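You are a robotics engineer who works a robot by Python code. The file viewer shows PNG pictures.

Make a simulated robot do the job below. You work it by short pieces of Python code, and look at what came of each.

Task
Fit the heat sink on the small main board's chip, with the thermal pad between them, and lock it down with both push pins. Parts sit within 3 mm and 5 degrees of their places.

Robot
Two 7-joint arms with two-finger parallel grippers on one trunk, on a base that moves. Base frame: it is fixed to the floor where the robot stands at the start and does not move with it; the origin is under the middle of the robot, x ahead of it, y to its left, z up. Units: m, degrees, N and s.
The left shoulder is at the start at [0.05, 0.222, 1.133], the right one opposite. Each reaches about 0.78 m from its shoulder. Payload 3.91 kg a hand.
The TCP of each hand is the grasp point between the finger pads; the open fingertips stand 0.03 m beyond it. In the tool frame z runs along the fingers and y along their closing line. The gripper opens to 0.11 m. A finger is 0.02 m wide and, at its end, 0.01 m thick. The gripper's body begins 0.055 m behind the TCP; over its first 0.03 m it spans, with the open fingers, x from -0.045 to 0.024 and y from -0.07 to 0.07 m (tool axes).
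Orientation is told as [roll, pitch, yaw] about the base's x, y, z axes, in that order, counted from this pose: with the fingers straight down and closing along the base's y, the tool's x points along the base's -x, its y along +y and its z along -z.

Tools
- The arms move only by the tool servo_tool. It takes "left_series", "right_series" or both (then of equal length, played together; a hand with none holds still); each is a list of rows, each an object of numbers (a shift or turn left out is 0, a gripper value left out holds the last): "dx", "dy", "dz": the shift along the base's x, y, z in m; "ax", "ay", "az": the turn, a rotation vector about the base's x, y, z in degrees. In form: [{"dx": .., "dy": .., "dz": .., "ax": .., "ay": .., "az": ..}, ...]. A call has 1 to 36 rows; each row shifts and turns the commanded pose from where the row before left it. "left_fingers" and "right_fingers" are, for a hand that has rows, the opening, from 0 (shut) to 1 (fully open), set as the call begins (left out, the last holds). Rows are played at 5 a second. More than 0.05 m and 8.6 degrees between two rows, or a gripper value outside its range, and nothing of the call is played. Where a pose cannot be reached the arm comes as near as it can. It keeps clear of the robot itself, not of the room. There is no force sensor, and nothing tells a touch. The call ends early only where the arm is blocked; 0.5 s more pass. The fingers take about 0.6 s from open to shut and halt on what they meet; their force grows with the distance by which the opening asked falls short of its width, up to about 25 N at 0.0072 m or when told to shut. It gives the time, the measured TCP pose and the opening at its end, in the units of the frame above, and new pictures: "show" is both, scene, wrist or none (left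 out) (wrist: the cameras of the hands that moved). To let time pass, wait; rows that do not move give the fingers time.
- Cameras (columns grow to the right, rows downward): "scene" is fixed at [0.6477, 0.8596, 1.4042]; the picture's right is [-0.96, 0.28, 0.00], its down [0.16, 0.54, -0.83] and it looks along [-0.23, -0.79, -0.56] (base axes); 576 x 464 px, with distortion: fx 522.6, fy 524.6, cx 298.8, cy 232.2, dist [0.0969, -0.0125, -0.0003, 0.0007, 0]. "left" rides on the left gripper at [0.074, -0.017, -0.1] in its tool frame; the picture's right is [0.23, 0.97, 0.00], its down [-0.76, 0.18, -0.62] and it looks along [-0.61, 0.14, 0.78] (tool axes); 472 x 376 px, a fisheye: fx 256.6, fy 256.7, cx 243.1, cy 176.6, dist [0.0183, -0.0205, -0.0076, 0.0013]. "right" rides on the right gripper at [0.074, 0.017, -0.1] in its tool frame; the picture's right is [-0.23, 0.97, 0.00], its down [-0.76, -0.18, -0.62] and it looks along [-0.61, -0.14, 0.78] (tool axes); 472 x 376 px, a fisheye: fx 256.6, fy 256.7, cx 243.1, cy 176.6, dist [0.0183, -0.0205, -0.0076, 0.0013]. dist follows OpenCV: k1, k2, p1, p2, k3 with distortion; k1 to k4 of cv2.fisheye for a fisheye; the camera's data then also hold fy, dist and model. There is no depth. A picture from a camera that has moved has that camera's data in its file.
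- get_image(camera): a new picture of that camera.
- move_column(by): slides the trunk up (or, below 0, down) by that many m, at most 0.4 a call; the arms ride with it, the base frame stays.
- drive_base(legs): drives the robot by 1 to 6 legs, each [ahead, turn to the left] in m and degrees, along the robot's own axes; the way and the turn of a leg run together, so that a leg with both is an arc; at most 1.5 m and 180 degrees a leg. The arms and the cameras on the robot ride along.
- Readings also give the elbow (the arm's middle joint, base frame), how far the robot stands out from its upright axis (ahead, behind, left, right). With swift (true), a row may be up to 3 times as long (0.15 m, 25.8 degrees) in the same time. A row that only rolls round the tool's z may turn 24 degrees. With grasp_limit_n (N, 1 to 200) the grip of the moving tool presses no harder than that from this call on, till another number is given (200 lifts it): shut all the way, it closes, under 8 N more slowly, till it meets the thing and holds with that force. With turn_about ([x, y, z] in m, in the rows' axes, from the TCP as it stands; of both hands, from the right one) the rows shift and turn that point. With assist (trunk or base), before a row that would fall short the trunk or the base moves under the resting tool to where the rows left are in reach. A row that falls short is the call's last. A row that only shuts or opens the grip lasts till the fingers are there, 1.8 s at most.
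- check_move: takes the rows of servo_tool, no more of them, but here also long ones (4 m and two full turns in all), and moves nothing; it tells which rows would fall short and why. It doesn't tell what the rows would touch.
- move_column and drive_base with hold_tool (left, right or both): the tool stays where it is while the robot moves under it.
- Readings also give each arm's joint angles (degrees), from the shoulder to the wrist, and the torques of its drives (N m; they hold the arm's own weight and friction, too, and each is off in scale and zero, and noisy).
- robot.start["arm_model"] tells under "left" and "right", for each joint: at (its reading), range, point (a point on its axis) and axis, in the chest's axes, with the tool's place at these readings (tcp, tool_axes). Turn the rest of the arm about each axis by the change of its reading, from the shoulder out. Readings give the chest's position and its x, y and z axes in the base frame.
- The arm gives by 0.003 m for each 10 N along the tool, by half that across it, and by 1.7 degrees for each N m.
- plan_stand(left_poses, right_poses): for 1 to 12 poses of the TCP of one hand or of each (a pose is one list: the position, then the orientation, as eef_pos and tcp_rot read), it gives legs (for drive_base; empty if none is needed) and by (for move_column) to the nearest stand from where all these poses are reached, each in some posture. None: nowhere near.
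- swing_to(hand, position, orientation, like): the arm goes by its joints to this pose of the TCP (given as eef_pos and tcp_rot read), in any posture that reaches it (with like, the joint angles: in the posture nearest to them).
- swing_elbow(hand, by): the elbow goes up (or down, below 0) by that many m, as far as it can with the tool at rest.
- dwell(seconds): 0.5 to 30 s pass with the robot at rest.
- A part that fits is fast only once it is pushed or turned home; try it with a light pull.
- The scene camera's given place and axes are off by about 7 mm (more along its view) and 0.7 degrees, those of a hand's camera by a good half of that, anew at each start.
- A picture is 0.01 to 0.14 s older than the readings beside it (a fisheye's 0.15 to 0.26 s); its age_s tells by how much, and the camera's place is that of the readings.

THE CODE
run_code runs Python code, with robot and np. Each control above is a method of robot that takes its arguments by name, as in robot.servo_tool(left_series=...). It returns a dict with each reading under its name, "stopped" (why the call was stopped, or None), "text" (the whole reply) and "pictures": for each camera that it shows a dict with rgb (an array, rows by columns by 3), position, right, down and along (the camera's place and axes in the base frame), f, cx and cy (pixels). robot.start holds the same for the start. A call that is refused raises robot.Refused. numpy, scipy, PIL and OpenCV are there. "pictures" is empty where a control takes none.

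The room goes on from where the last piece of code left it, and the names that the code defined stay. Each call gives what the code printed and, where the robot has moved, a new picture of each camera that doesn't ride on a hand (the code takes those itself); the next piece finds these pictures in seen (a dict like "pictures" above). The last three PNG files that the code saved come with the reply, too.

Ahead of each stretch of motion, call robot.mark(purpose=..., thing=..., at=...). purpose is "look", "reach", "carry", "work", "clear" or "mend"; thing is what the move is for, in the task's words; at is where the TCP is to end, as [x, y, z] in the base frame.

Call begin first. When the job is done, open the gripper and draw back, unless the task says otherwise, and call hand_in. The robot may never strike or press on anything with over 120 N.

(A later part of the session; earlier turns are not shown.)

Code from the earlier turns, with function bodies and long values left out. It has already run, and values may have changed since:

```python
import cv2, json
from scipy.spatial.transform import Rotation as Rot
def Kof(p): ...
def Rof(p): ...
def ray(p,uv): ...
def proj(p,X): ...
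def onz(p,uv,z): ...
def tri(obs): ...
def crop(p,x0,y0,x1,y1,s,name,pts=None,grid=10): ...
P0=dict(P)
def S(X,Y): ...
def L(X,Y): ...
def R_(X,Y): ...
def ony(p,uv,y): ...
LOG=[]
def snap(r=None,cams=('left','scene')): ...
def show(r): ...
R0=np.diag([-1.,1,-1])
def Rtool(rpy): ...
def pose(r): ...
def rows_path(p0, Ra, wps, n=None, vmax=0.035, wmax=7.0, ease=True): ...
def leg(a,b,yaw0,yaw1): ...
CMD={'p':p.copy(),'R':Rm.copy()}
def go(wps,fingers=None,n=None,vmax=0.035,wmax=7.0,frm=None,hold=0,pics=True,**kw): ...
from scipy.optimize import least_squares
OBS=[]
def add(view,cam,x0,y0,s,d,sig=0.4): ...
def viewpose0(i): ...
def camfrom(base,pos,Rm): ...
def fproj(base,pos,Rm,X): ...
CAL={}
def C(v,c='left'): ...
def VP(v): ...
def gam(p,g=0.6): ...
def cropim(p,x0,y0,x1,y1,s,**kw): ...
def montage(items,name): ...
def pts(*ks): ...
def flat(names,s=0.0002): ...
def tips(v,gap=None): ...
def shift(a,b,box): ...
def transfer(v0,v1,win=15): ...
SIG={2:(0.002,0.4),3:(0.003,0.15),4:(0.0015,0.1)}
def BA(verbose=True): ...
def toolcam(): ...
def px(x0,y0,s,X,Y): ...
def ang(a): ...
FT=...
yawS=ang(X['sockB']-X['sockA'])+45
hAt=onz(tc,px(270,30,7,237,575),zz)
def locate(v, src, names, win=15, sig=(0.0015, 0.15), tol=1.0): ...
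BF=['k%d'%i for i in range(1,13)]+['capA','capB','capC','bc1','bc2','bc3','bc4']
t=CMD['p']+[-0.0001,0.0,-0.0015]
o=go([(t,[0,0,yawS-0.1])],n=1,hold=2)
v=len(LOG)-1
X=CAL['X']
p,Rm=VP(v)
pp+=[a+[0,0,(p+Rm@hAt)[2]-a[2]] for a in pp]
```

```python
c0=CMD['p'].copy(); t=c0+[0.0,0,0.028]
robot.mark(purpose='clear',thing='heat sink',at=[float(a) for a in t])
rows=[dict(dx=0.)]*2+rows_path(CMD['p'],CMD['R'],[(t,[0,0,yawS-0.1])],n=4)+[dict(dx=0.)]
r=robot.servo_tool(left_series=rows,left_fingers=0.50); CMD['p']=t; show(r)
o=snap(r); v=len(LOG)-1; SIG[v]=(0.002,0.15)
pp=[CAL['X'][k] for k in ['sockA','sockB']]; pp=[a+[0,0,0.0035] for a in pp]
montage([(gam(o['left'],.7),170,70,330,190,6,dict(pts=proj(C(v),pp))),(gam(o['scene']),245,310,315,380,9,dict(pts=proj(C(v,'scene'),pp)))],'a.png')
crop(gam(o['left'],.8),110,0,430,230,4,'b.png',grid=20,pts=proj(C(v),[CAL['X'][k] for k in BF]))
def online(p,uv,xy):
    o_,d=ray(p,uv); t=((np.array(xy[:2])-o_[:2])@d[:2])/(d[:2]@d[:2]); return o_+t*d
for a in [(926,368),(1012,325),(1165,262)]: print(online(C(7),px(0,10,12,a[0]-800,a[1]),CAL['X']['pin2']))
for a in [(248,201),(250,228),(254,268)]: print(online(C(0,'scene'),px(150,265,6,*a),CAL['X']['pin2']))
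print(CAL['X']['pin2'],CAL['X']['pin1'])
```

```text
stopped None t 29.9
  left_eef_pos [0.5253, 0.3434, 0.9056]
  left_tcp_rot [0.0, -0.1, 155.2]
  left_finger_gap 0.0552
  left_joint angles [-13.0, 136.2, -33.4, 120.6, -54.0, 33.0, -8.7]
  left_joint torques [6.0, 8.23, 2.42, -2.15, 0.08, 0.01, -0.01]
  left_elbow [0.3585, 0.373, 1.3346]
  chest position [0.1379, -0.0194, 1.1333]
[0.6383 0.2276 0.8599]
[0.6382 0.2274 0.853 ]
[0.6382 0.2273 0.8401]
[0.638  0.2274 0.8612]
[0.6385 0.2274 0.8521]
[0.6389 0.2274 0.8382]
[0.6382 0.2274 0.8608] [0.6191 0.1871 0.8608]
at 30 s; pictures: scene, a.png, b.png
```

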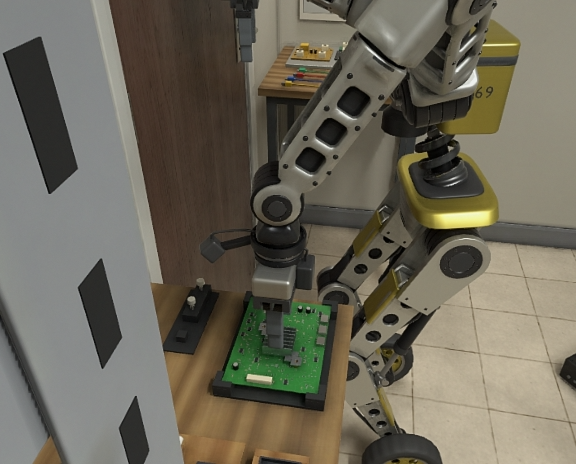

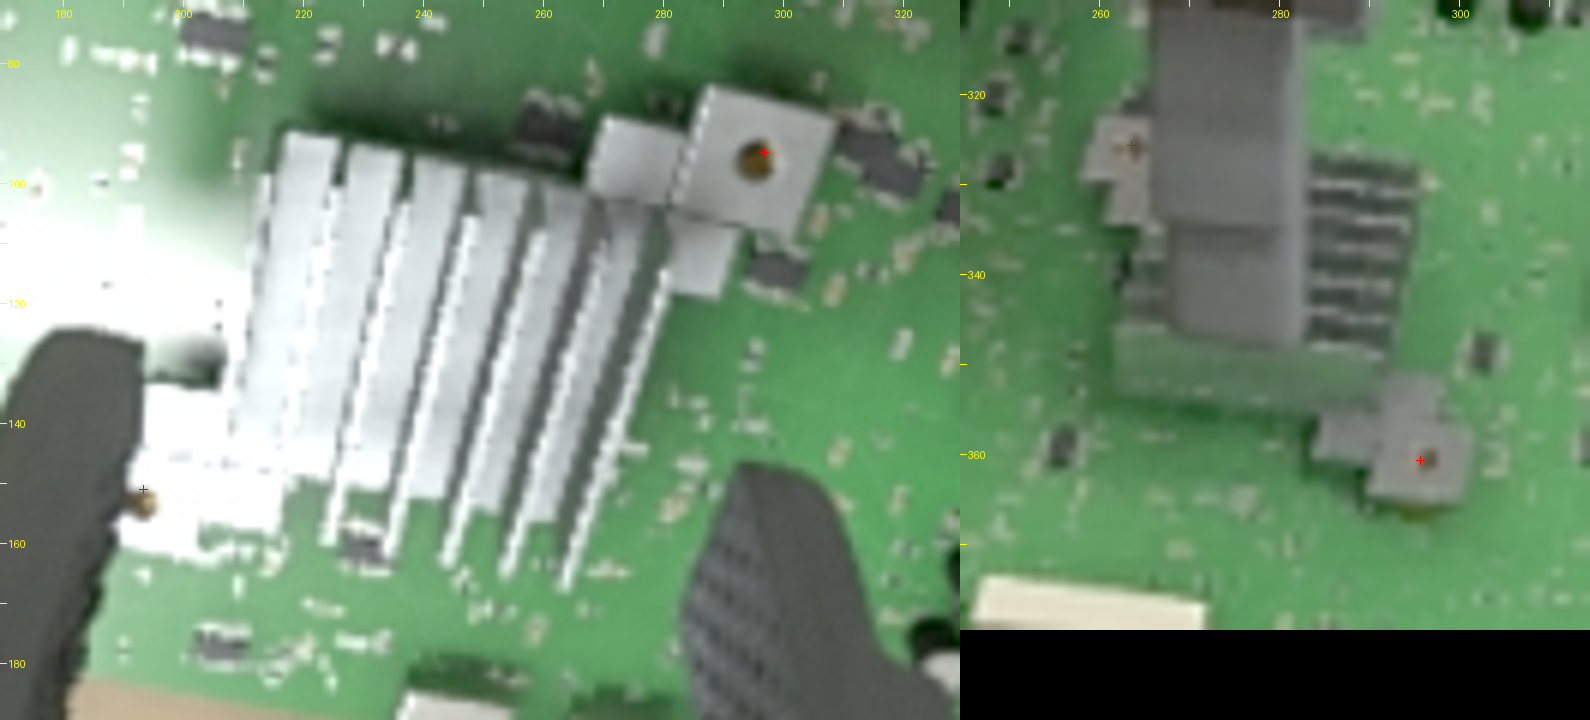

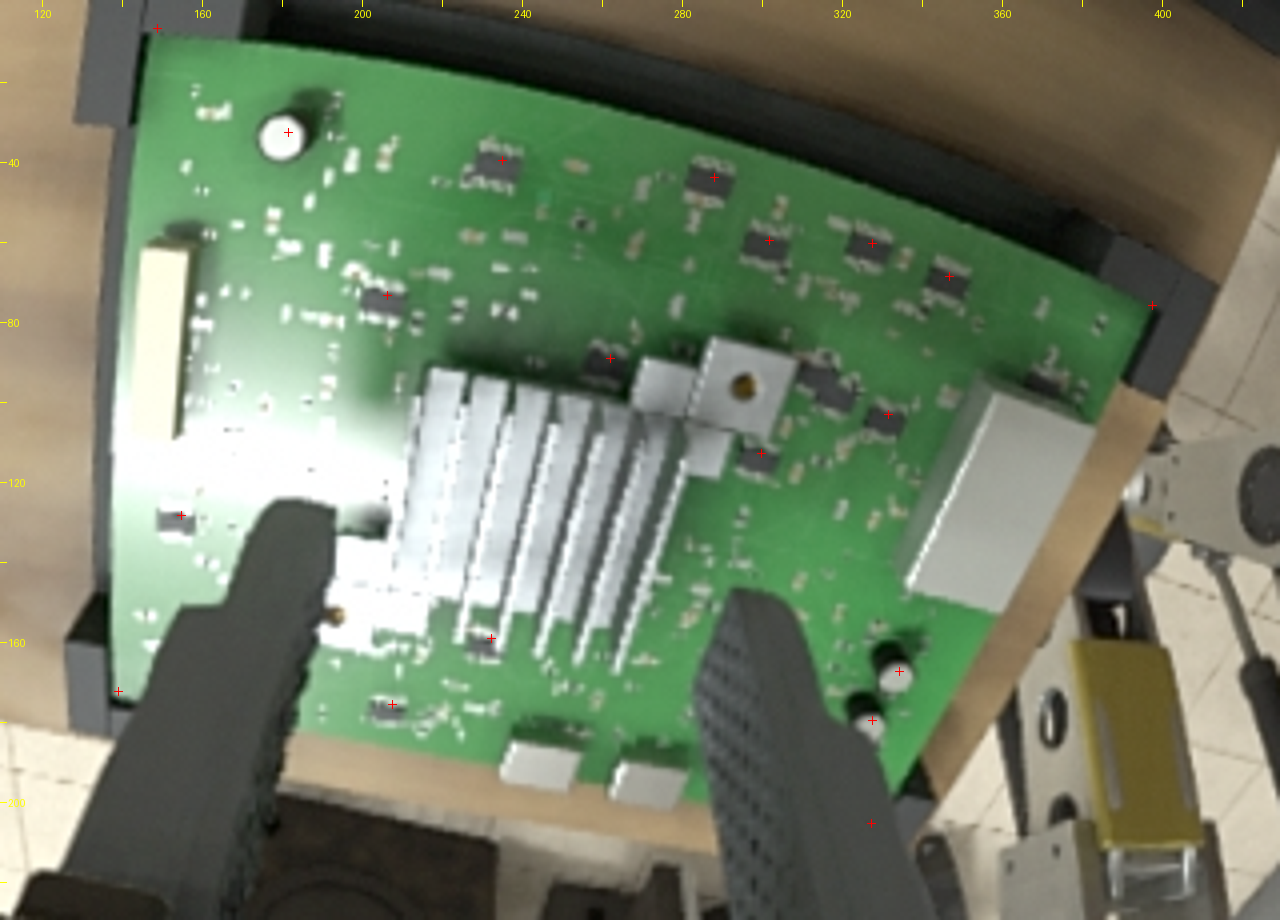

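```python
add(16,'left',110,0,4,dict(capC=(281,137),k5=(497,167),k4=(709,182),k3=(766,247),k2=(869,249),k1=(946,284),k9=(884,421),k8=(757,461),k7=(605,364),k6=(383,300),k12=(176,521),k11=(388,709),capA=(896,677),bc4=(150,34),bc1=(1151,309)),sig=0.4)
add(16,'left',170,70,6,dict(HA=(756,160),HB=(141,503)),sig=0.3)
add(16,'scene',245,310,9,dict(HA=(1132-960,146),HB=(1426-960,459)),sig=0.4)
BA(False); X=CAL['X']; pts('HA','HB','sockA','sockB','pin2','pin1'); print(X['HA']-X['sockA'],X['HB']-X['sockB'])
robot.mark(purpose='reach',thing='push pin',at=[0.6382,0.2274,0.883])
c0=CMD['p'].copy()
o=go([([0.545,0.322,0.916],[0,0,147]),([0.625,0.241,0.914],[0,0,115]),([0.6382,0.2274,0.899],[0,0,110])],fingers=0.25,vmax=0.025,hold=2); v=len(LOG)-1
pp=[CAL['X'][k] for k in ['pin1','pin2','m2','m3','m4']]
montage([(gam(o['left'],.8),190,80,310,200,7,dict(pts=proj(C(v),pp))),(gam(o['scene']),165,265,225,335,11,dict(pts=proj(C(v,'scene'),pp+tips(v))))],'a.png')
crop(gam(o['left'],.7),0,0,472,376,3,'b.png',grid=20,pts=proj(C(v),list(CAL['X'].values())))
```

```text
HA [0.5408 0.3041 0.8489] [0.6 0.5 2.6]
HB [0.5115 0.3808 0.8487] [0.6 0.5 2.5]
sockA [0.5407 0.304  0.8457] [0.4 0.4 2.4]
sockB [0.5125 0.3812 0.8457] [0.5 0.5 2.4]
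pin2 [0.6381 0.2274 0.8608] [0.5 0.5 2.5]
pin1 [0.619  0.1872 0.8608] [0.6 0.6 2.5]
[0.0001 0.0001 0.0032] [-0.001  -0.0004  0.0031]
stopped None t 32.4
  left_eef_pos [0.6384, 0.2262, 0.8981]
  left_tcp_rot [-0.1, -0.2, 110.1]
  left_finger_gap 0.0271
  left_joint angles [-43.1, 134.9, 10.2, 102.1, -59.0, 47.6, -33.0]
  left_joint torques [10.87, 5.21, 3.88, -2.44, 0.06, -0.03, 0.02]
  left_elbow [0.4529, 0.3427, 1.2736]
  chest position [0.1374, -0.0199, 1.1329]
  rows 12 err mm [ 0.2 -1.2 -0.9]
  LOG 17
at 32 s; pictures: scene, a.png, b.png
```

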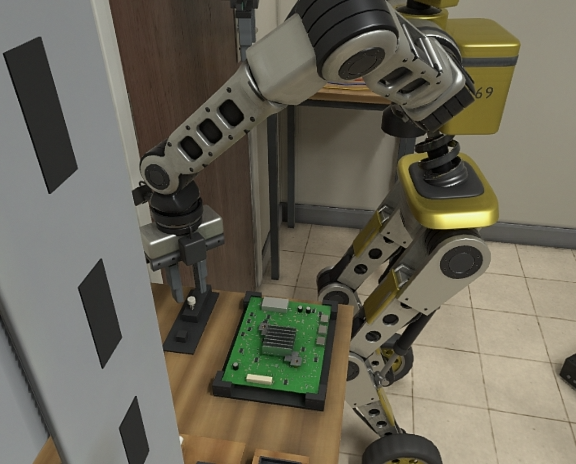

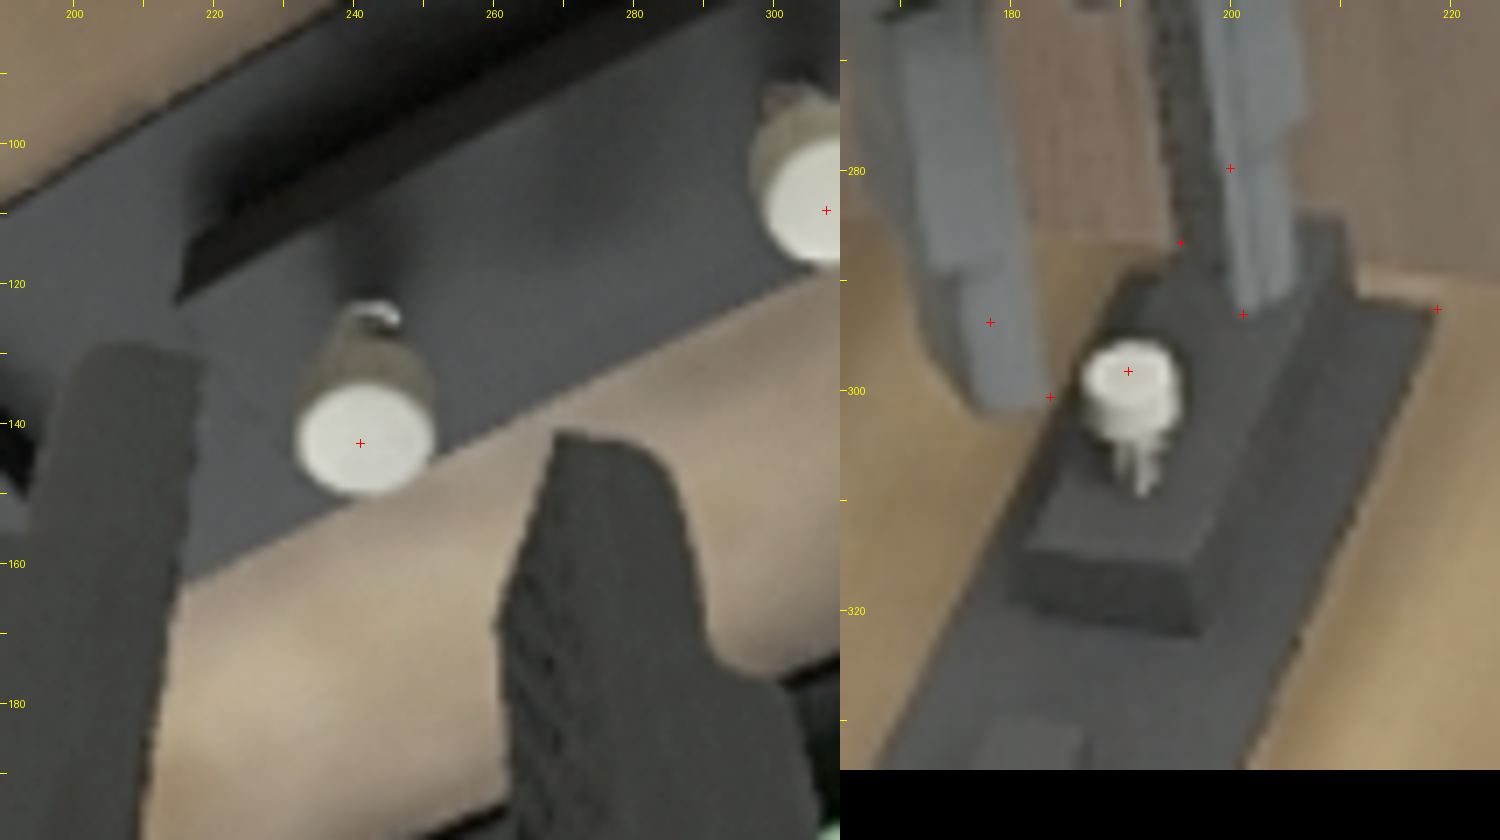

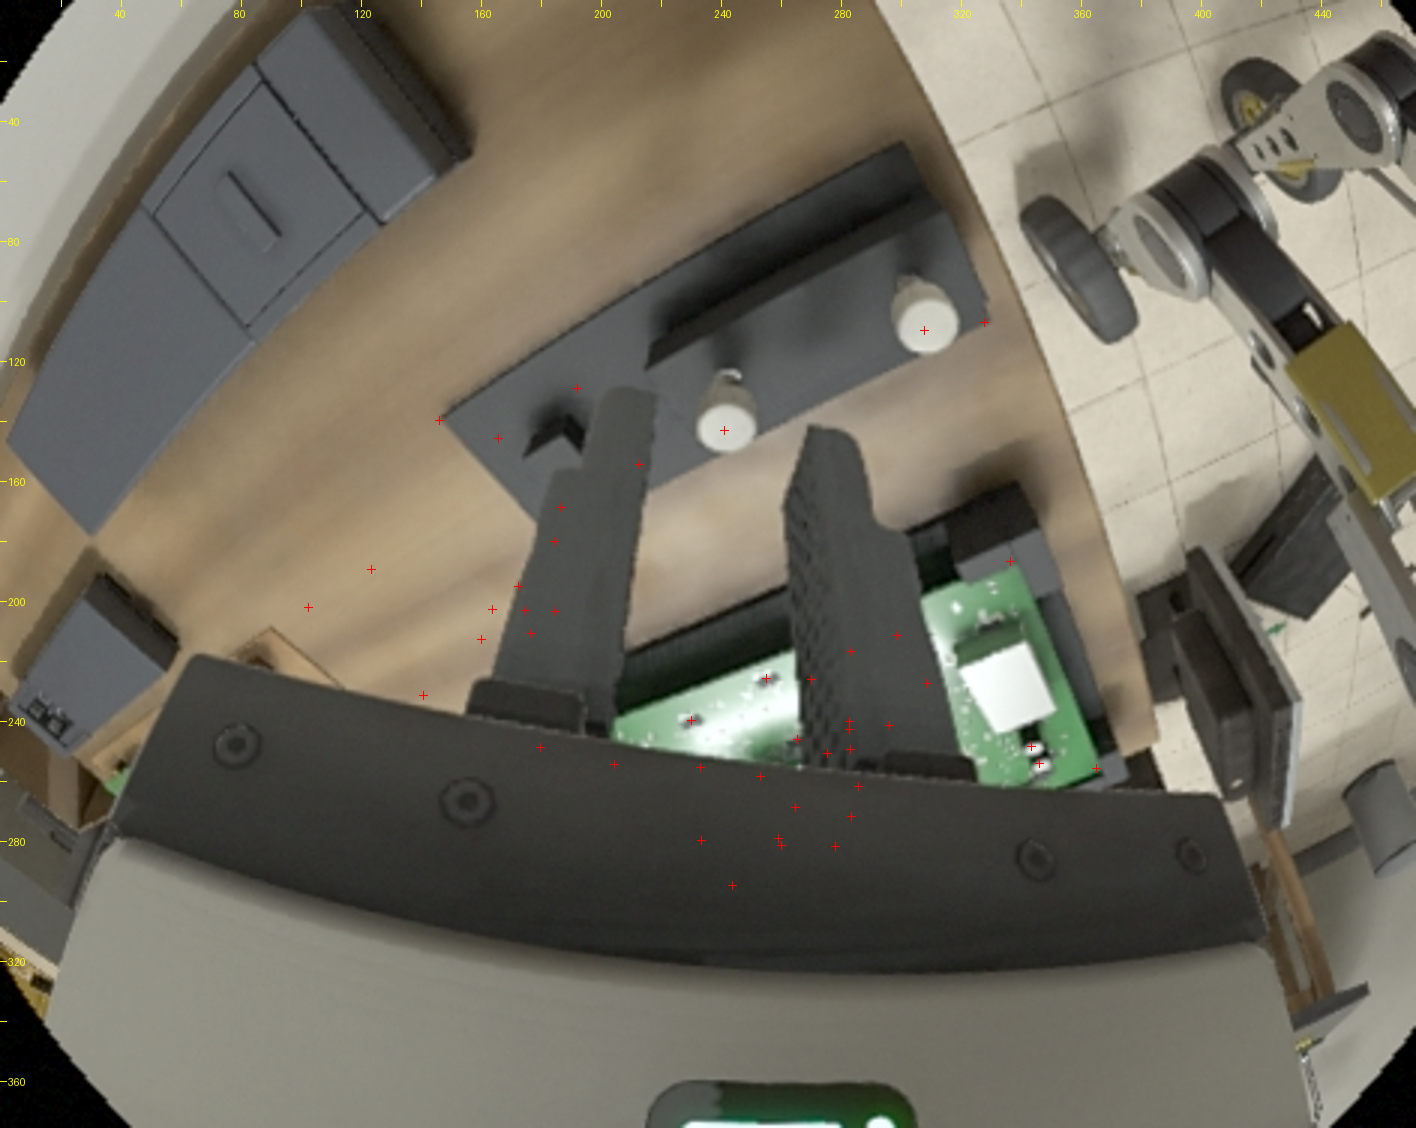

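```python
add(17,'left',190,80,7,dict(pin2=(365,439)),sig=0.3)
add(17,'left',0,0,3,dict(pin1=(928,326),m4=(438,417),m2=(990,319),k4=(766,677),k5=(690,720),capA=(1034,748),capB=(1041,766)),sig=0.6)
add(17,'scene',165,265,11,dict(pin2=(1129-840,371)),sig=0.4)
FT+=[(17,'scene',(-1,1,.0275),px(165,265,11,1238-840,312),.7),(17,'scene',(-1,-1,.0275),px(165,265,11,1048-840,405),.7),(17,'left',(1,1,.0275),px(190,80,7,556,429),.4),(17,'left',(1,-1,.0275),px(190,80,7,208,357),.4),(17,'left',(-1,1,.0275),px(190,80,7,494,622),.6)]
SIG[17]=(0.0015,0.15); BA(False); X=CAL['X']; p,Rm=VP(17); pts('pin1','pin2')
print('TCP',p,'pin in tool',Rm.T@(X['pin2']-p),'delta',X['pin2']-p,CAL['zt'],CAL['T'])
print(onz(toolcam(),px(190,80,7,365,439),(Rm.T@(X['pin2']-p))[2]),'dia',np.linalg.norm(onz(C(17),px(190,80,7,297,439),X['pin2'][2])-onz(C(17),px(190,80,7,433,439),X['pin2'][2])))
```

```text
pin1 [0.6189 0.1871 0.8608] [0.5 0.6 2.5]
pin2 [0.6379 0.2275 0.8609] [0.5 0.5 2.5]
TCP [0.6384 0.2275 0.8972] pin in tool [-0.      0.0005  0.0363] delta [-0.0004 -0.     -0.0363] 0.027508568153047298 [ 0.0791 -0.0167 -0.0962]
[-0.0001  0.0006  0.0363] dia 0.011729401329688154
at 32 s; pictures: none, as the robot has not moved
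```

```python
t=CMD['p']+[-0.0004,0.0,-0.0156]
r=go([(t,[0,0,110])],n=4,hold=1,pics=False)
r=robot.servo_tool(left_series=[dict(dx=0.)]*3,left_fingers=0.0,grasp_limit_n=25); show(r)
o=snap(r); v=len(LOG)-1
pp=[CAL['X'][k] for k in ['pin1','pin2','m2','m3','m4']]
montage([(gam(o['left'],.7),200,110,280,190,10,dict(pts=proj(C(v),pp))),(gam(o['scene']),165,265,225,335,11,dict(pts=proj(C(v,'scene'),pp+tips(v))))],'a.png')
print(v,VP(v)[0])
```

```text
stopped None t 33.5
  left_eef_pos [0.64, 0.2265, 0.883]
  left_tcp_rot [-0.1, -0.2, 110.1]
  left_finger_gap 0.0271
  left_joint angles [-45.8, 135.1, 10.4, 101.5, -59.8, 45.5, -32.6]
  left_joint torques [11.07, 5.18, 3.89, -1.91, -0.05, -0.06, 0.04]
  left_elbow [0.4607, 0.3405, 1.2695]
  chest position [0.1374, -0.0198, 1.1329]
  rows 5 err mm [ 2.2 -0.9 -0.4]
stopped None t 34.5
  left_eef_pos [0.6396, 0.2263, 0.883]
  left_tcp_rot [0.0, -0.2, 110.1]
  left_finger_gap 0.0105
  left_joint angles [-45.8, 135.1, 10.5, 101.5, -59.7, 45.6, -32.7]
  left_joint torques [11.4, 4.41, 3.95, -2.99, -0.13, -0.18, -0.02]
  left_elbow [0.4607, 0.3405, 1.2695]
  chest position [0.1373, -0.0198, 1.1329]
18 [0.6394 0.2265 0.8828]
at 35 s; pictures: scene, a.png
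```

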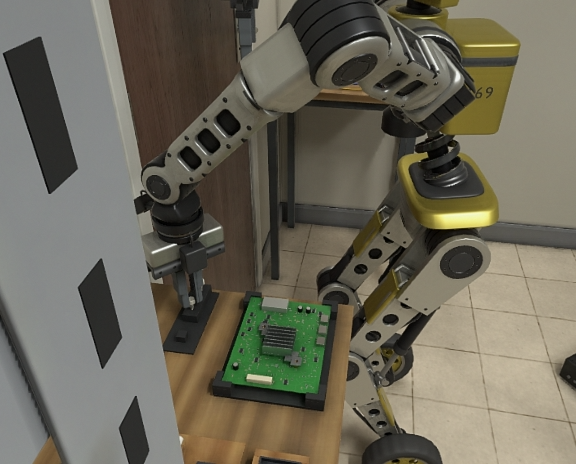

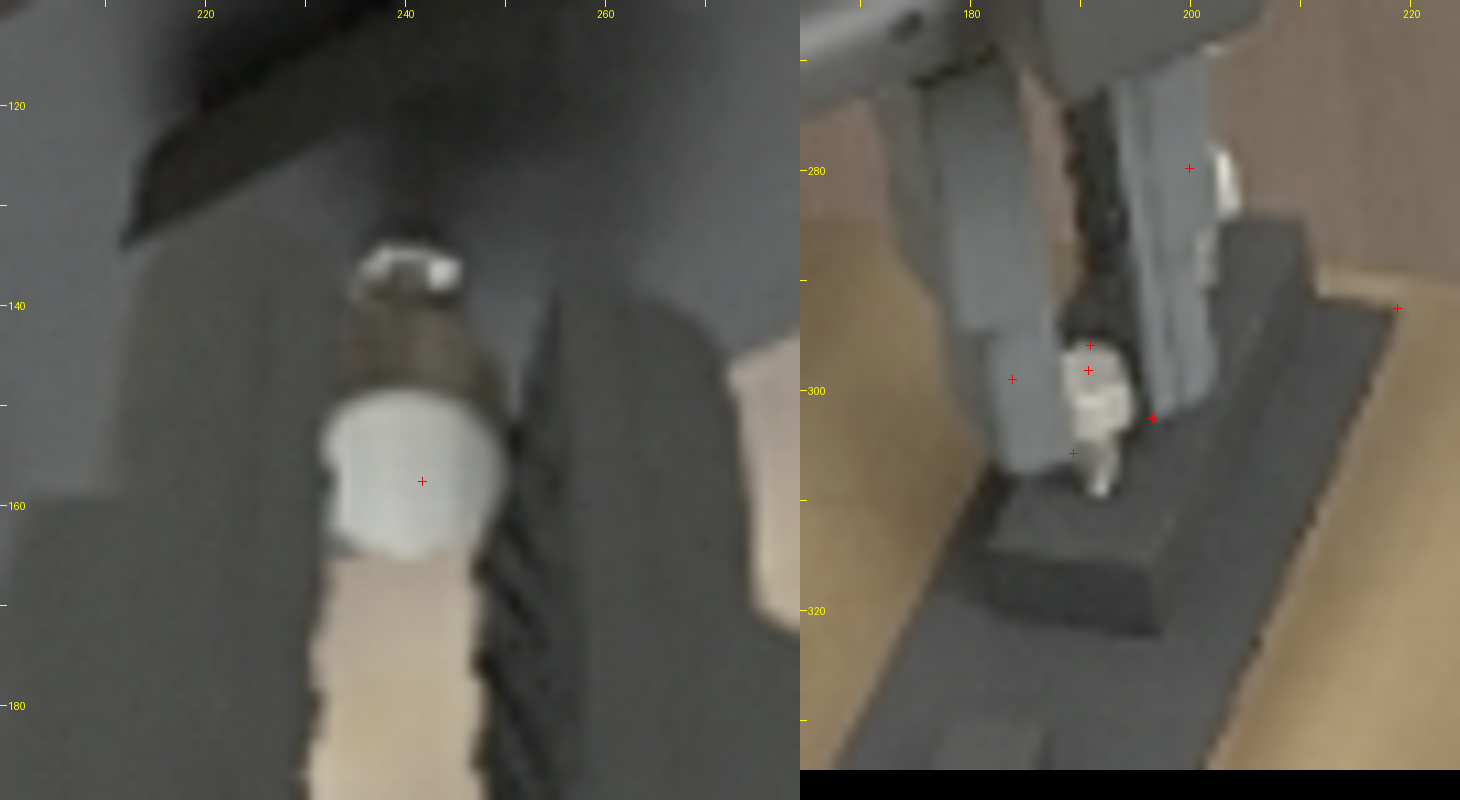

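```python
HA=CAL['X']['HA'].copy(); c0=CMD['p'].copy()
robot.mark(purpose='carry',thing='push pin',at=[float(HA[0]),float(HA[1]),0.89])
o=go([(c0+[0,0,0.012],[0,0,110]),(c0+[0,0,0.024],[0,0,110]),([0.622,0.240,0.921],[0,0,110]),([0.555,0.293,0.921],[0,0,110]),([HA[0]-0.0008,HA[1]+0.0005,0.913],[0,0,110])],vmax=0.018,hold=2); v=len(LOG)-1
pp=[CAL['X'][k] for k in ['HA','HB','k7','k8','k9']]
montage([(gam(o['left'],.7),200,95,280,185,10,dict(pts=proj(C(v),pp))),(gam(o['scene'],.8),240,285,290,340,16,dict(pts=proj(C(v,'scene'),pp+tips(v))))],'a.png')
crop(gam(o['left'],.8),100,0,420,260,4,'b.png',grid=20,pts=proj(C(v),[CAL['X'][k] for k in BF]))
```

```text
stopped None t 37.4
  left_eef_pos [0.5414, 0.3043, 0.9116]
  left_tcp_rot [-0.1, -0.2, 110.1]
  left_finger_gap 0.0105
  left_joint angles [-10.2, 126.2, -21.7, 121.4, -69.3, 46.2, -35.6]
  left_joint torques [5.75, 8.18, 3.87, -1.79, 0.04, -0.02, 0.02]
  left_elbow [0.353, 0.4113, 1.2973]
  chest position [0.1374, -0.0198, 1.1331]
  rows 14 err mm [ 1.4179 -0.3357 -1.4   ]
  LOG 19
at 37 s; pictures: scene, a.png, b.png
```

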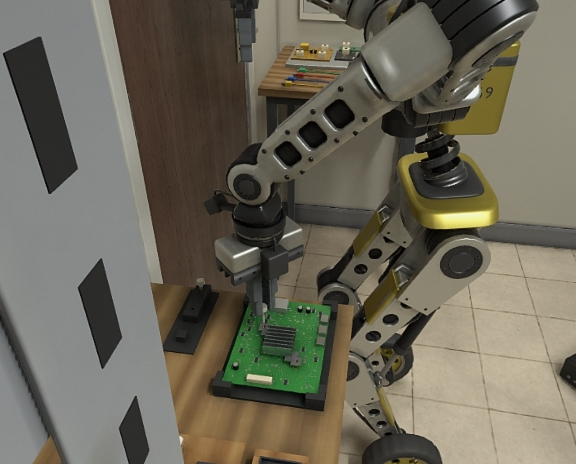

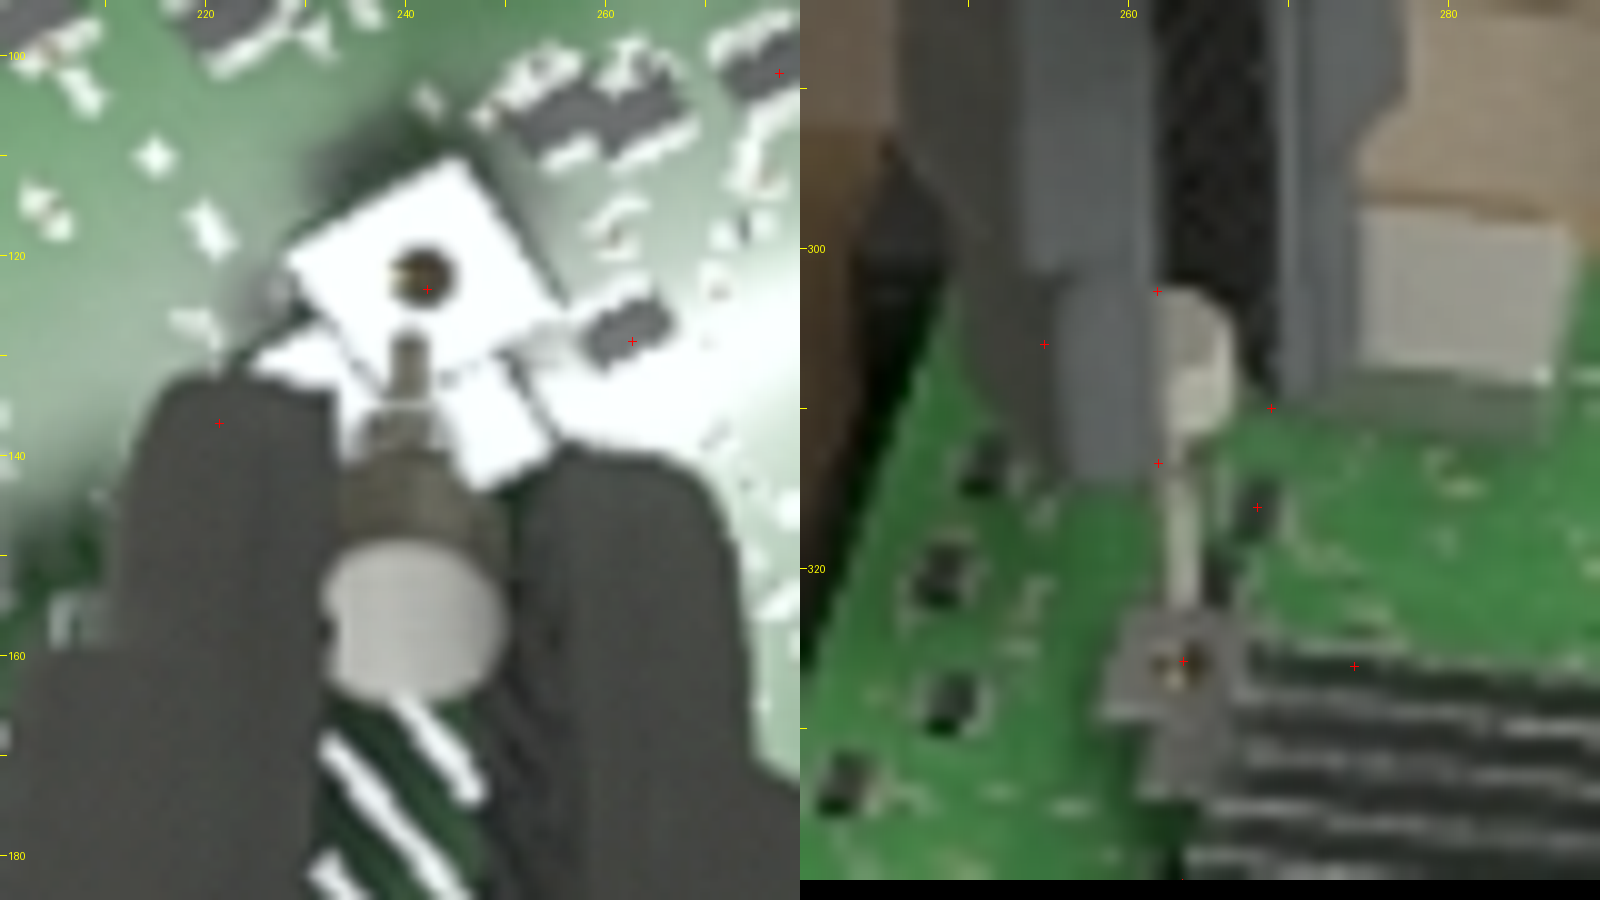

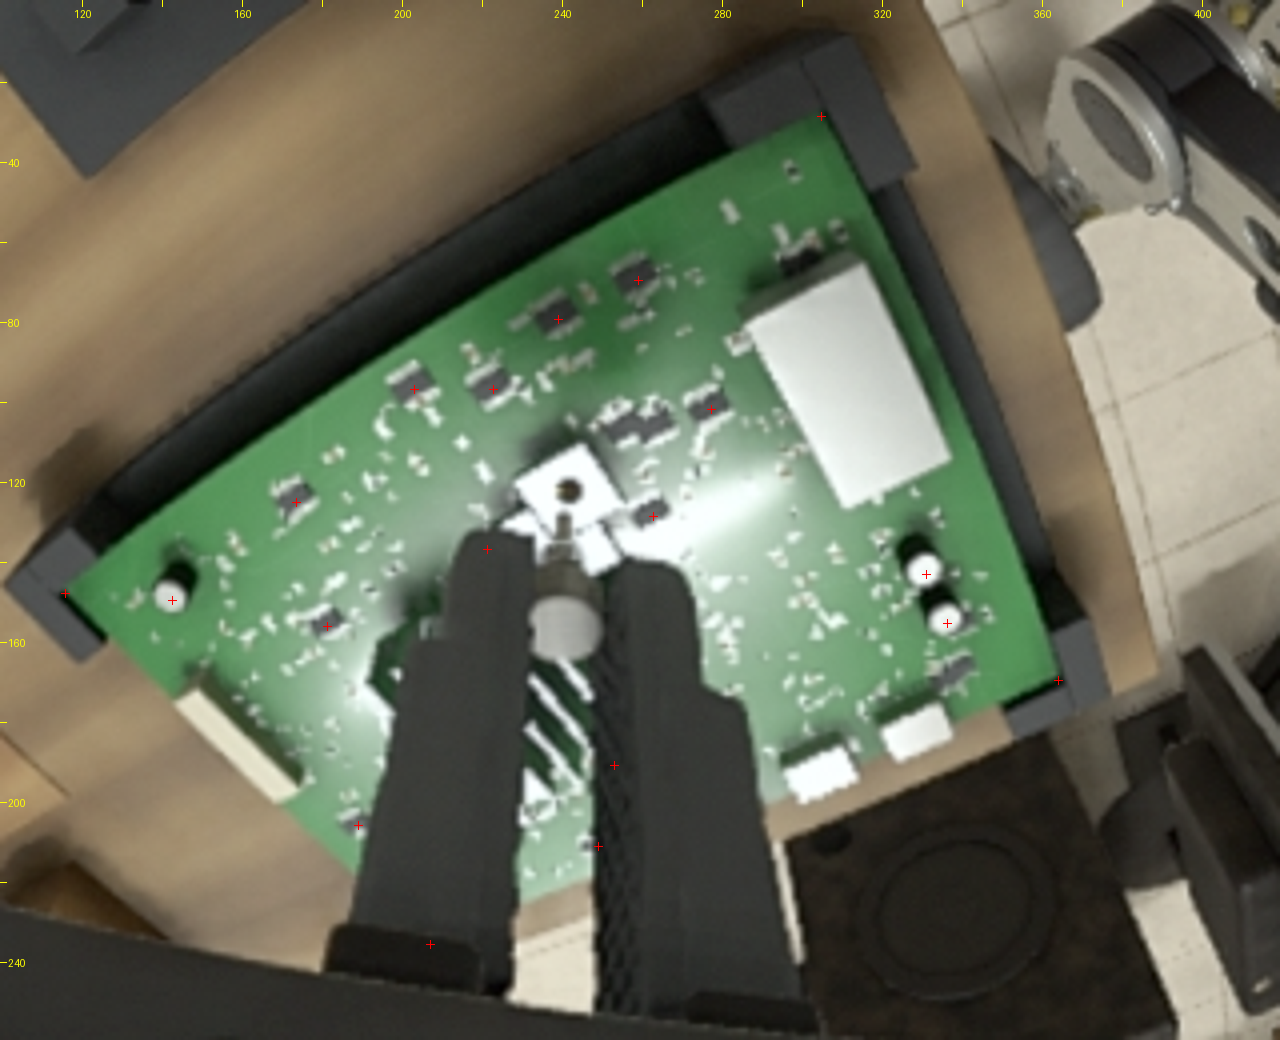

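```python
add(19,'left',100,0,4,dict(k1=(635,274),k2=(556,314),k3=(489,385),k4=(411,385),k5=(293,498),k6=(325,622),k8=(650,512),k9=(707,404),capA=(924,570),capB=(945,618),capC=(170,597),bc1=(820,110),bc2=(1060,678),bc4=(62,592),m3=(90,178)),sig=0.4)
add(19,'left',200,95,10,dict(HA=(422,276)),sig=0.25)
SIG[19]=(0.0015,0.15); BA(False); X=CAL['X']; p,Rm=VP(19); pts('HA','HB','sockA')
print('TCP',p,Rot.from_matrix(Rm@R0).as_euler('xyz',degrees=True))
tip,e=tri([(C(19),px(200,95,10,409,343)),(C(19,'scene'),px(240,285,16,1184-800,598))]); print('tip',tip,e,Rm.T@(tip-p),X['HA']-tip)
hd=onz(toolcam(),px(200,95,10,410,622),0.0213); print('head',hd)
for z in (0.052,0.053,0.054,0.055,0.056,0.057): print(z,onz(toolcam(),px(200,95,10,409,343),z),proj(C(19,'scene'),p+Rm@onz(toolcam(),px(200,95,10,409,343),z)))
montage([(LOG[19]['left'],225,112,257,170,18),(LOG[19]['scene'],252,298,276,334,28)],'a.png')
a=LOG[19]['scene']['rgb'].astype(int); b=LOG[17]['scene']['rgb'].astype(int)
print(a[314:328,260:268,0]); print(b[314:328,260:268,0])
print(LOG[19]['left']['rgb'][124:137,235:246,2])
```

```text
HA [0.5407 0.3041 0.8488] [0.4 0.4 2.5]
HB [0.5116 0.3808 0.8487] [0.6 0.5 2.5]
sockA [0.5407 0.3041 0.8457] [0.4 0.4 2.4]
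TCP [0.541  0.3039 0.9119] [ -0.2286  -0.1119 110.1213]
tip [0.5409 0.3049 0.8576] [0.00020597377733411144, 0.00020597377733400131] [-0.0008 -0.      0.0543] [-0.0001 -0.0008 -0.0089]
head [-0.0005  0.0001  0.0213]
0.052 [ 0.0004 -0.0005  0.052 ] [[262.6065 320.4355]]
0.053 [-0.0001 -0.0004  0.053 ] [[262.8824 321.1099]]
0.054 [-0.0006 -0.0003  0.054 ] [[263.1582 321.7839]]
0.055 [-0.0012 -0.0002  0.055 ] [[263.4339 322.4575]]
0.056 [-0.0017 -0.      0.056 ] [[263.7093 323.1308]]
0.057 [-0.0022  0.0001  0.057 ] [[263.9845 323.8036]]
[[ 68  64  82  89  74  64  81  56]
 [ 54  50  81 115  88  63  82  55]
 [ 43  49  78 116 106  65  81  45]
 [ 39  47  66 127 117  63  78  37]
 [ 35  43  65 126 117  56  48  26]
 [ 35  42  59 121 117  38  38  44]
 [ 37  44  55 119 127  32  28  39]
 [ 44  56  61 121 129  32  30  68]
 [ 46  55  61 113 107  37  30  76]
 [ 65  77  79  86  72  74  62  74]
 [ 73  77  79  84  82  78  77  80]
 [ 80  85  97  95  49  64  81  77]
 [ 82  81  57  78  36  50  79  75]
 [ 83  85  79 113  55  66  73  86]]
[[ 49  49  49  50  52  60  74  57]
 [ 48  48  48  49  52  56  83  56]
 [ 50  46  45  46  49  55  84  47]
 [ 48  47  47  49  49  63  81  40]
 [ 48  47  47  53  58  65  54  32]
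 [ 49  49  52  73  49  47  47  52]
 [ 49  53  59  84  58  34  32  47]
 [ 59  71  78  39  35  37  36  75]
 [ 60  67  67  45  45  47  35  79]
 [ 69  85  88  83  82  85  70  78]
 [ 79  90  93  93  92  87  86  87]
 [ 83  89 108 108  53  70  82  76]
 [ 86  87  65  88  40  49  79  76]
 [ 87  89  85 123  59  70  72  72]]
[[255 255 255 238 146  74  40  33  45 101 181]
 [255 255 255 255 235 161 105  91 109 192 244]
 [255 255 255 255 255 239 227 229 234 250 255]
 [255 255 255 255 245 209 206 241 255 255 255]
 [252 255 255 246 175 127 127 177 245 255 255]
 [243 255 255 233 112  62  66 117 232 255 255]
 [223 245 255 232 109  63  70 115 234 255 255]
 [162 187 241 232 110  68  75 119 228 244 240]
 [202 182 199 216 105  66  72 106 188 171 194]
 [244 207 172 158  84  62  69 105 188 178 206]
 [255 233 181 113  78  73  82 121 205 237 253]
 [255 245 205 146 118 115 126 143 172 227 255]
 [237 170 108  96  72  75  82  95 135 195 237]]
at 37 s; pictures: a.png
```

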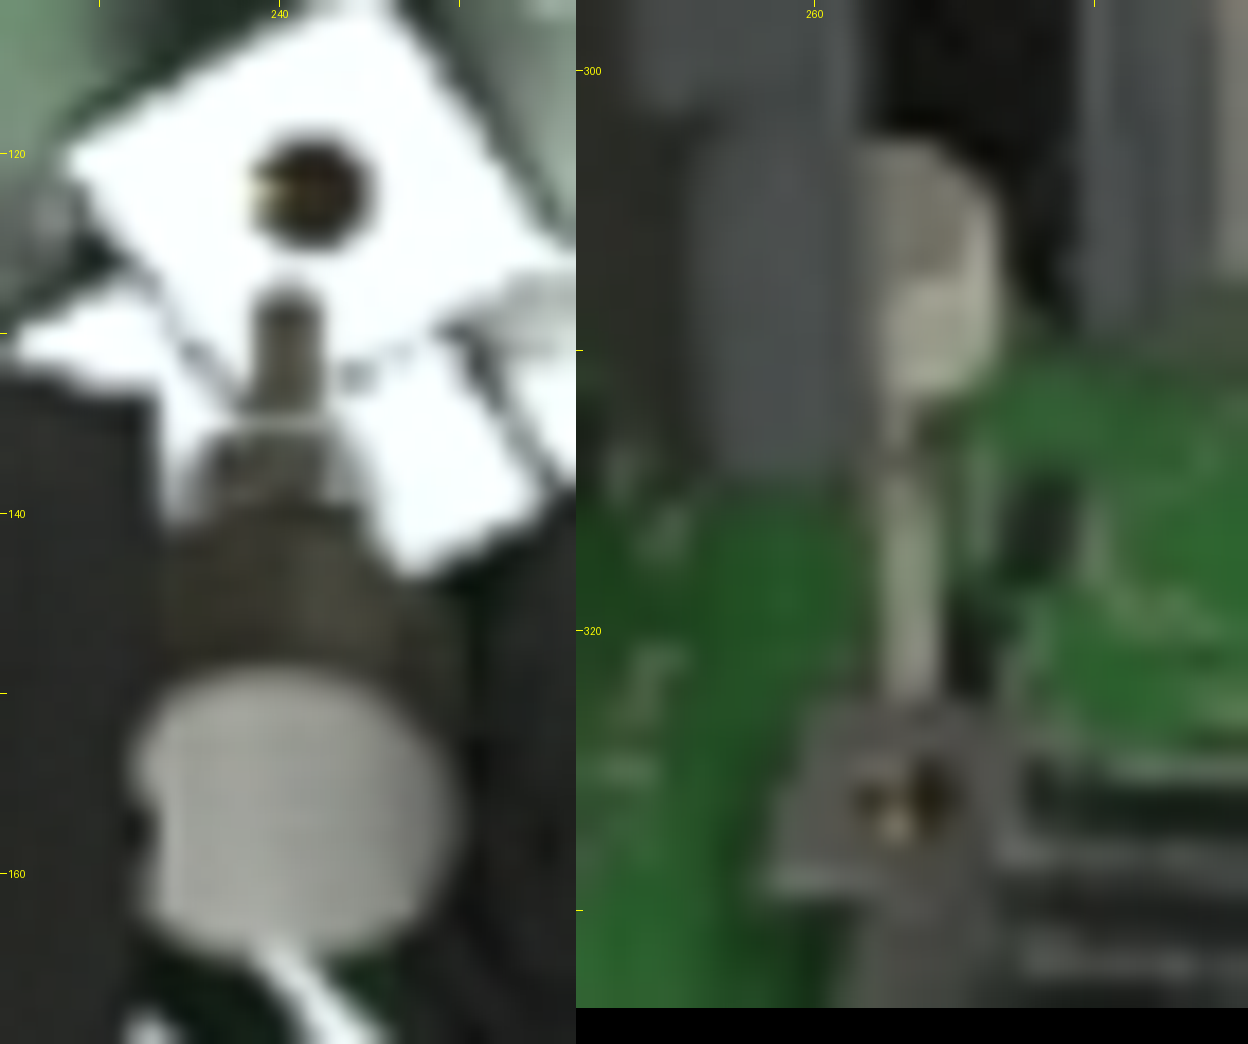

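```python
tipT=np.array([-0.0007,-0.0002,0.0543])
t=CMD['p']+[-0.0001,-0.0006,-0.0070]
o=go([(t,[0,0,110])],n=3,hold=2); v=len(LOG)-1
locate(v,19,BF); X=CAL['X']; p,Rm=VP(v); tip=p+Rm@tipT; print('HA-tip',X['HA']-tip)
pp=[X['HA'],tip,[X['HA'][0],X['HA'][1],tip[2]]]
montage([(o['left'],225,112,257,170,16,dict(pts=proj(C(v),pp))),(o['scene'],252,300,276,334,26,dict(pts=proj(C(v,'scene'),pp)))],'a.png')
```

```text
stopped None t 38.5
  left_eef_pos [0.5408, 0.3028, 0.9052]
  left_tcp_rot [-0.1, -0.2, 110.1]
  left_finger_gap 0.0105
  left_joint angles [-11.9, 125.8, -21.2, 121.4, -70.6, 45.1, -34.5]
  left_joint torques [7.03, 8.03, 3.61, -1.49, 0.06, -0.03, -0.02]
  left_elbow [0.358, 0.4084, 1.2958]
  chest position [0.1373, -0.0198, 1.1331]
  rows 5 err mm [ 0.9179 -1.2357 -0.8   ]
  LOG 20
locate [ 0.54 -0.17 -0.79  0.02 -0.02  0.03] {'k1': 0.16, 'k2': 0.14, 'k3': 0.26, 'k4': 0.05, 'k5': 0.18, 'k6': 0.23, 'k8': 0.45, 'k9': 0.48, 'capA': 0.12, 'capB': 0.44, 'capC': 0.42, 'bc1': 0.95, 'bc2': 0.96, 'bc4': 0.33}
  TCP [0.5407 0.3025 0.9043] [ -0.1057  -0.1446 110.1429]
HA-tip [ 0.      0.0007 -0.0012]
at 39 s; pictures: scene, a.png
```

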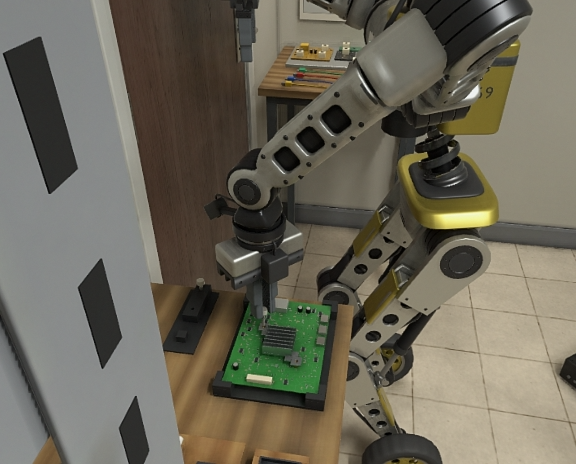

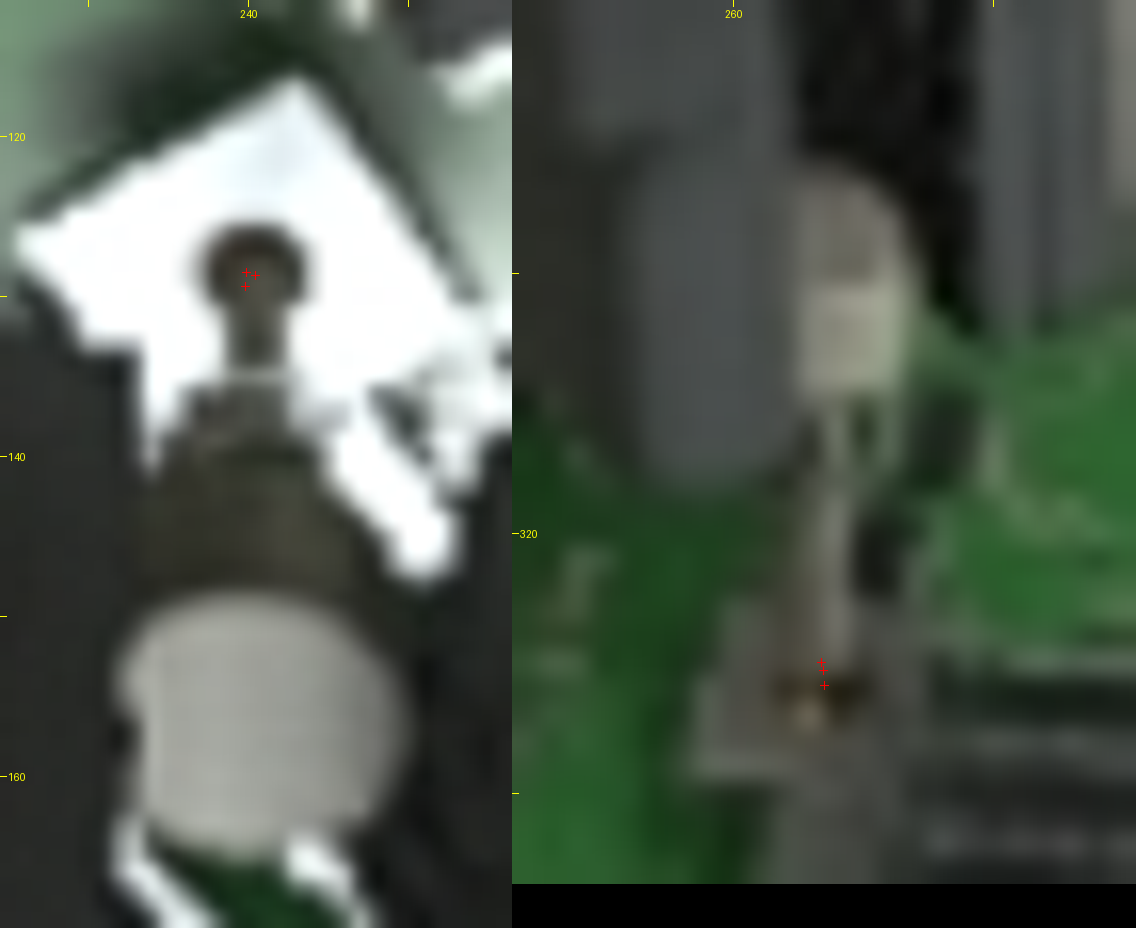

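```python
robot.mark(purpose='work',thing='push pin',at=[0.5407,0.3032,0.894])
c0=CMD['p'].copy()
o=go([(c0+[0,0.0005,-0.001],[0,0,110]),(c0+[0,0.0005,-0.0095],[0,0,110])],n=5,hold=2); v=len(LOG)-1
locate(v,20,BF); X=CAL['X']; p,Rm=VP(v); tip=p+Rm@tipT; print('HA-tip',X['HA']-tip)
print('head shift in hand',shift(LOG[20]['left'],o['left'],(232,146,252,166)))
pp=[X['HA'],tip]
montage([(o['left'],220,112,262,170,14,dict(pts=proj(C(v),pp))),(o['scene'],250,300,306,372,12,dict(pts=proj(C(v,'scene'),pp+[X['HB']])))],'a.png')
```

```text
stopped None t 40.0
  left_eef_pos [0.5403, 0.3023, 0.8961]
  left_tcp_rot [-0.1, -0.2, 110.1]
  left_finger_gap 0.0105
  left_joint angles [-13.7, 125.0, -20.9, 121.0, -72.1, 44.0, -33.6]
  left_joint torques [6.31, 7.82, 3.52, -1.47, 0.0, -0.03, -0.01]
  left_elbow [0.3673, 0.4061, 1.2867]
  chest position [0.1373, -0.0198, 1.1331]
  rows 7 err mm [ 0.4179 -2.2357 -0.4   ]
  LOG 21
locate [-0.25 -0.01 -0.59  0.   -0.01 -0.04] {'k1': 0.19, 'k2': 0.25, 'k3': 0.36, 'k4': 0.04, 'k5': 0.23, 'k6': 0.26, 'k8': 6.77, 'k9': 0.39, 'capA': 0.12, 'capB': 0.35, 'capC': 0.38, 'bc1': 3.46, 'bc2': 1.19, 'bc4': 0.4}
  TCP [0.5407 0.3034 0.8954] [ -0.1413  -0.1735 110.0804]
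HA-tip [-0.     -0.0003  0.0077]
head shift in hand [-0.2087 -0.0306]
at 40 s; pictures: scene, a.png
```

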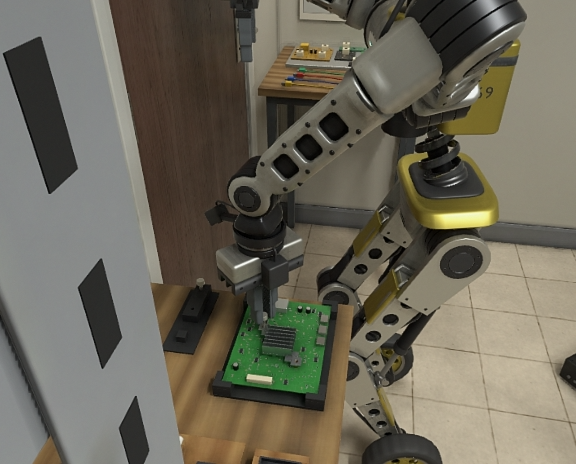

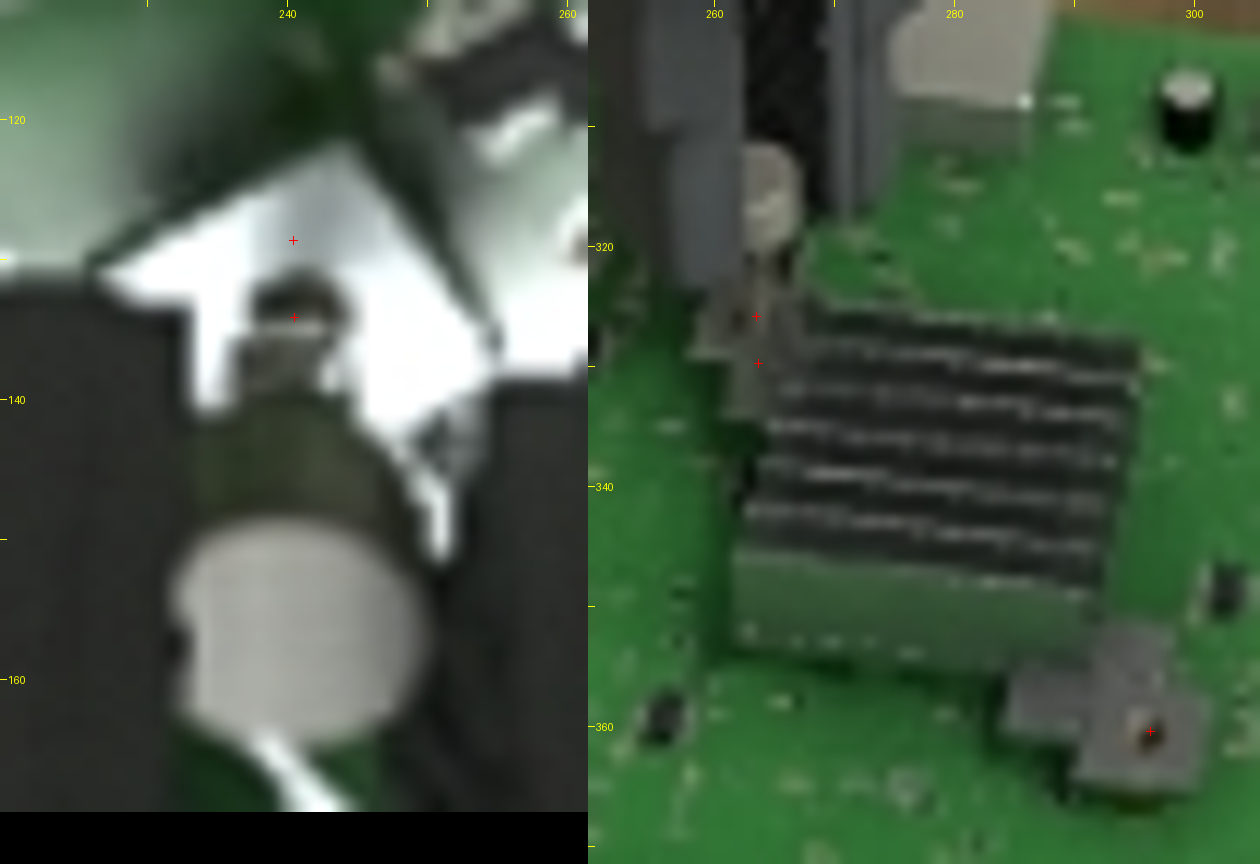

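```python
def push(dz,src,H='HA',n=4,dxy=(0,0),yaw=110):
    c0=CMD['p'].copy()
    o=go([(c0+[dxy[0],dxy[1],dz],[0,0,yaw])],n=n,hold=2); v=len(LOG)-1
    locate(v,src,[k for k in BF if k not in('bc1','bc2')]); X=CAL['X']; p,Rm=VP(v); tip=p+Rm@tipT; print(H,'-tip',X[H]-tip,'cmd z',CMD['p'][2])
    return o,v,tip
robot.mark(purpose='work',thing='push pin',at=[0.5407,0.3032,0.886])
o,v,tip=push(-0.008,21)
print('head shift in hand',shift(LOG[20]['left'],o['left'],(232,146,252,166)))
pp=[CAL['X']['HA']]
montage([(o['left'],220,112,262,170,14,dict(pts=proj(C(v),pp))),(o['scene'],250,300,306,372,12,dict(pts=proj(C(v,'scene'),pp+[CAL['X']['HB']])))],'a.png')
```

```text
stopped None t 41.3
  left_eef_pos [0.5401, 0.3036, 0.8923]
  left_tcp_rot [-0.1, -0.2, 110.1]
  left_finger_gap 0.0105
  left_joint angles [-14.9, 124.5, -20.3, 120.7, -72.8, 43.7, -33.2]
  left_joint torques [4.6, 6.86, 1.99, -1.31, -0.18, -0.35, 0.0]
  left_elbow [0.3674, 0.4069, 1.2849]
  chest position [0.1365, -0.019, 1.1329]
  rows 6 err mm [ 0.2179 -0.9357  3.8   ]
  LOG 22
locate [ 0.05 -0.16 -0.79 -0.02  0.06 -0.09] {'k1': 0.1, 'k2': 0.47, 'k3': 0.56, 'k4': 0.13, 'k5': 0.2, 'k6': 0.26, 'k9': 0.39, 'capA': 0.26, 'capB': 0.21, 'capC': 0.26, 'bc4': 0.36}
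  TCP [0.5408 0.303  0.8917] [ -0.0836  -0.1444 110.0137]
HA -tip [-0.0001  0.0002  0.0114] cmd z 0.8885000000000001
head shift in hand [ 0.0013 -0.261 ]
at 41 s; pictures: scene, a.png
```

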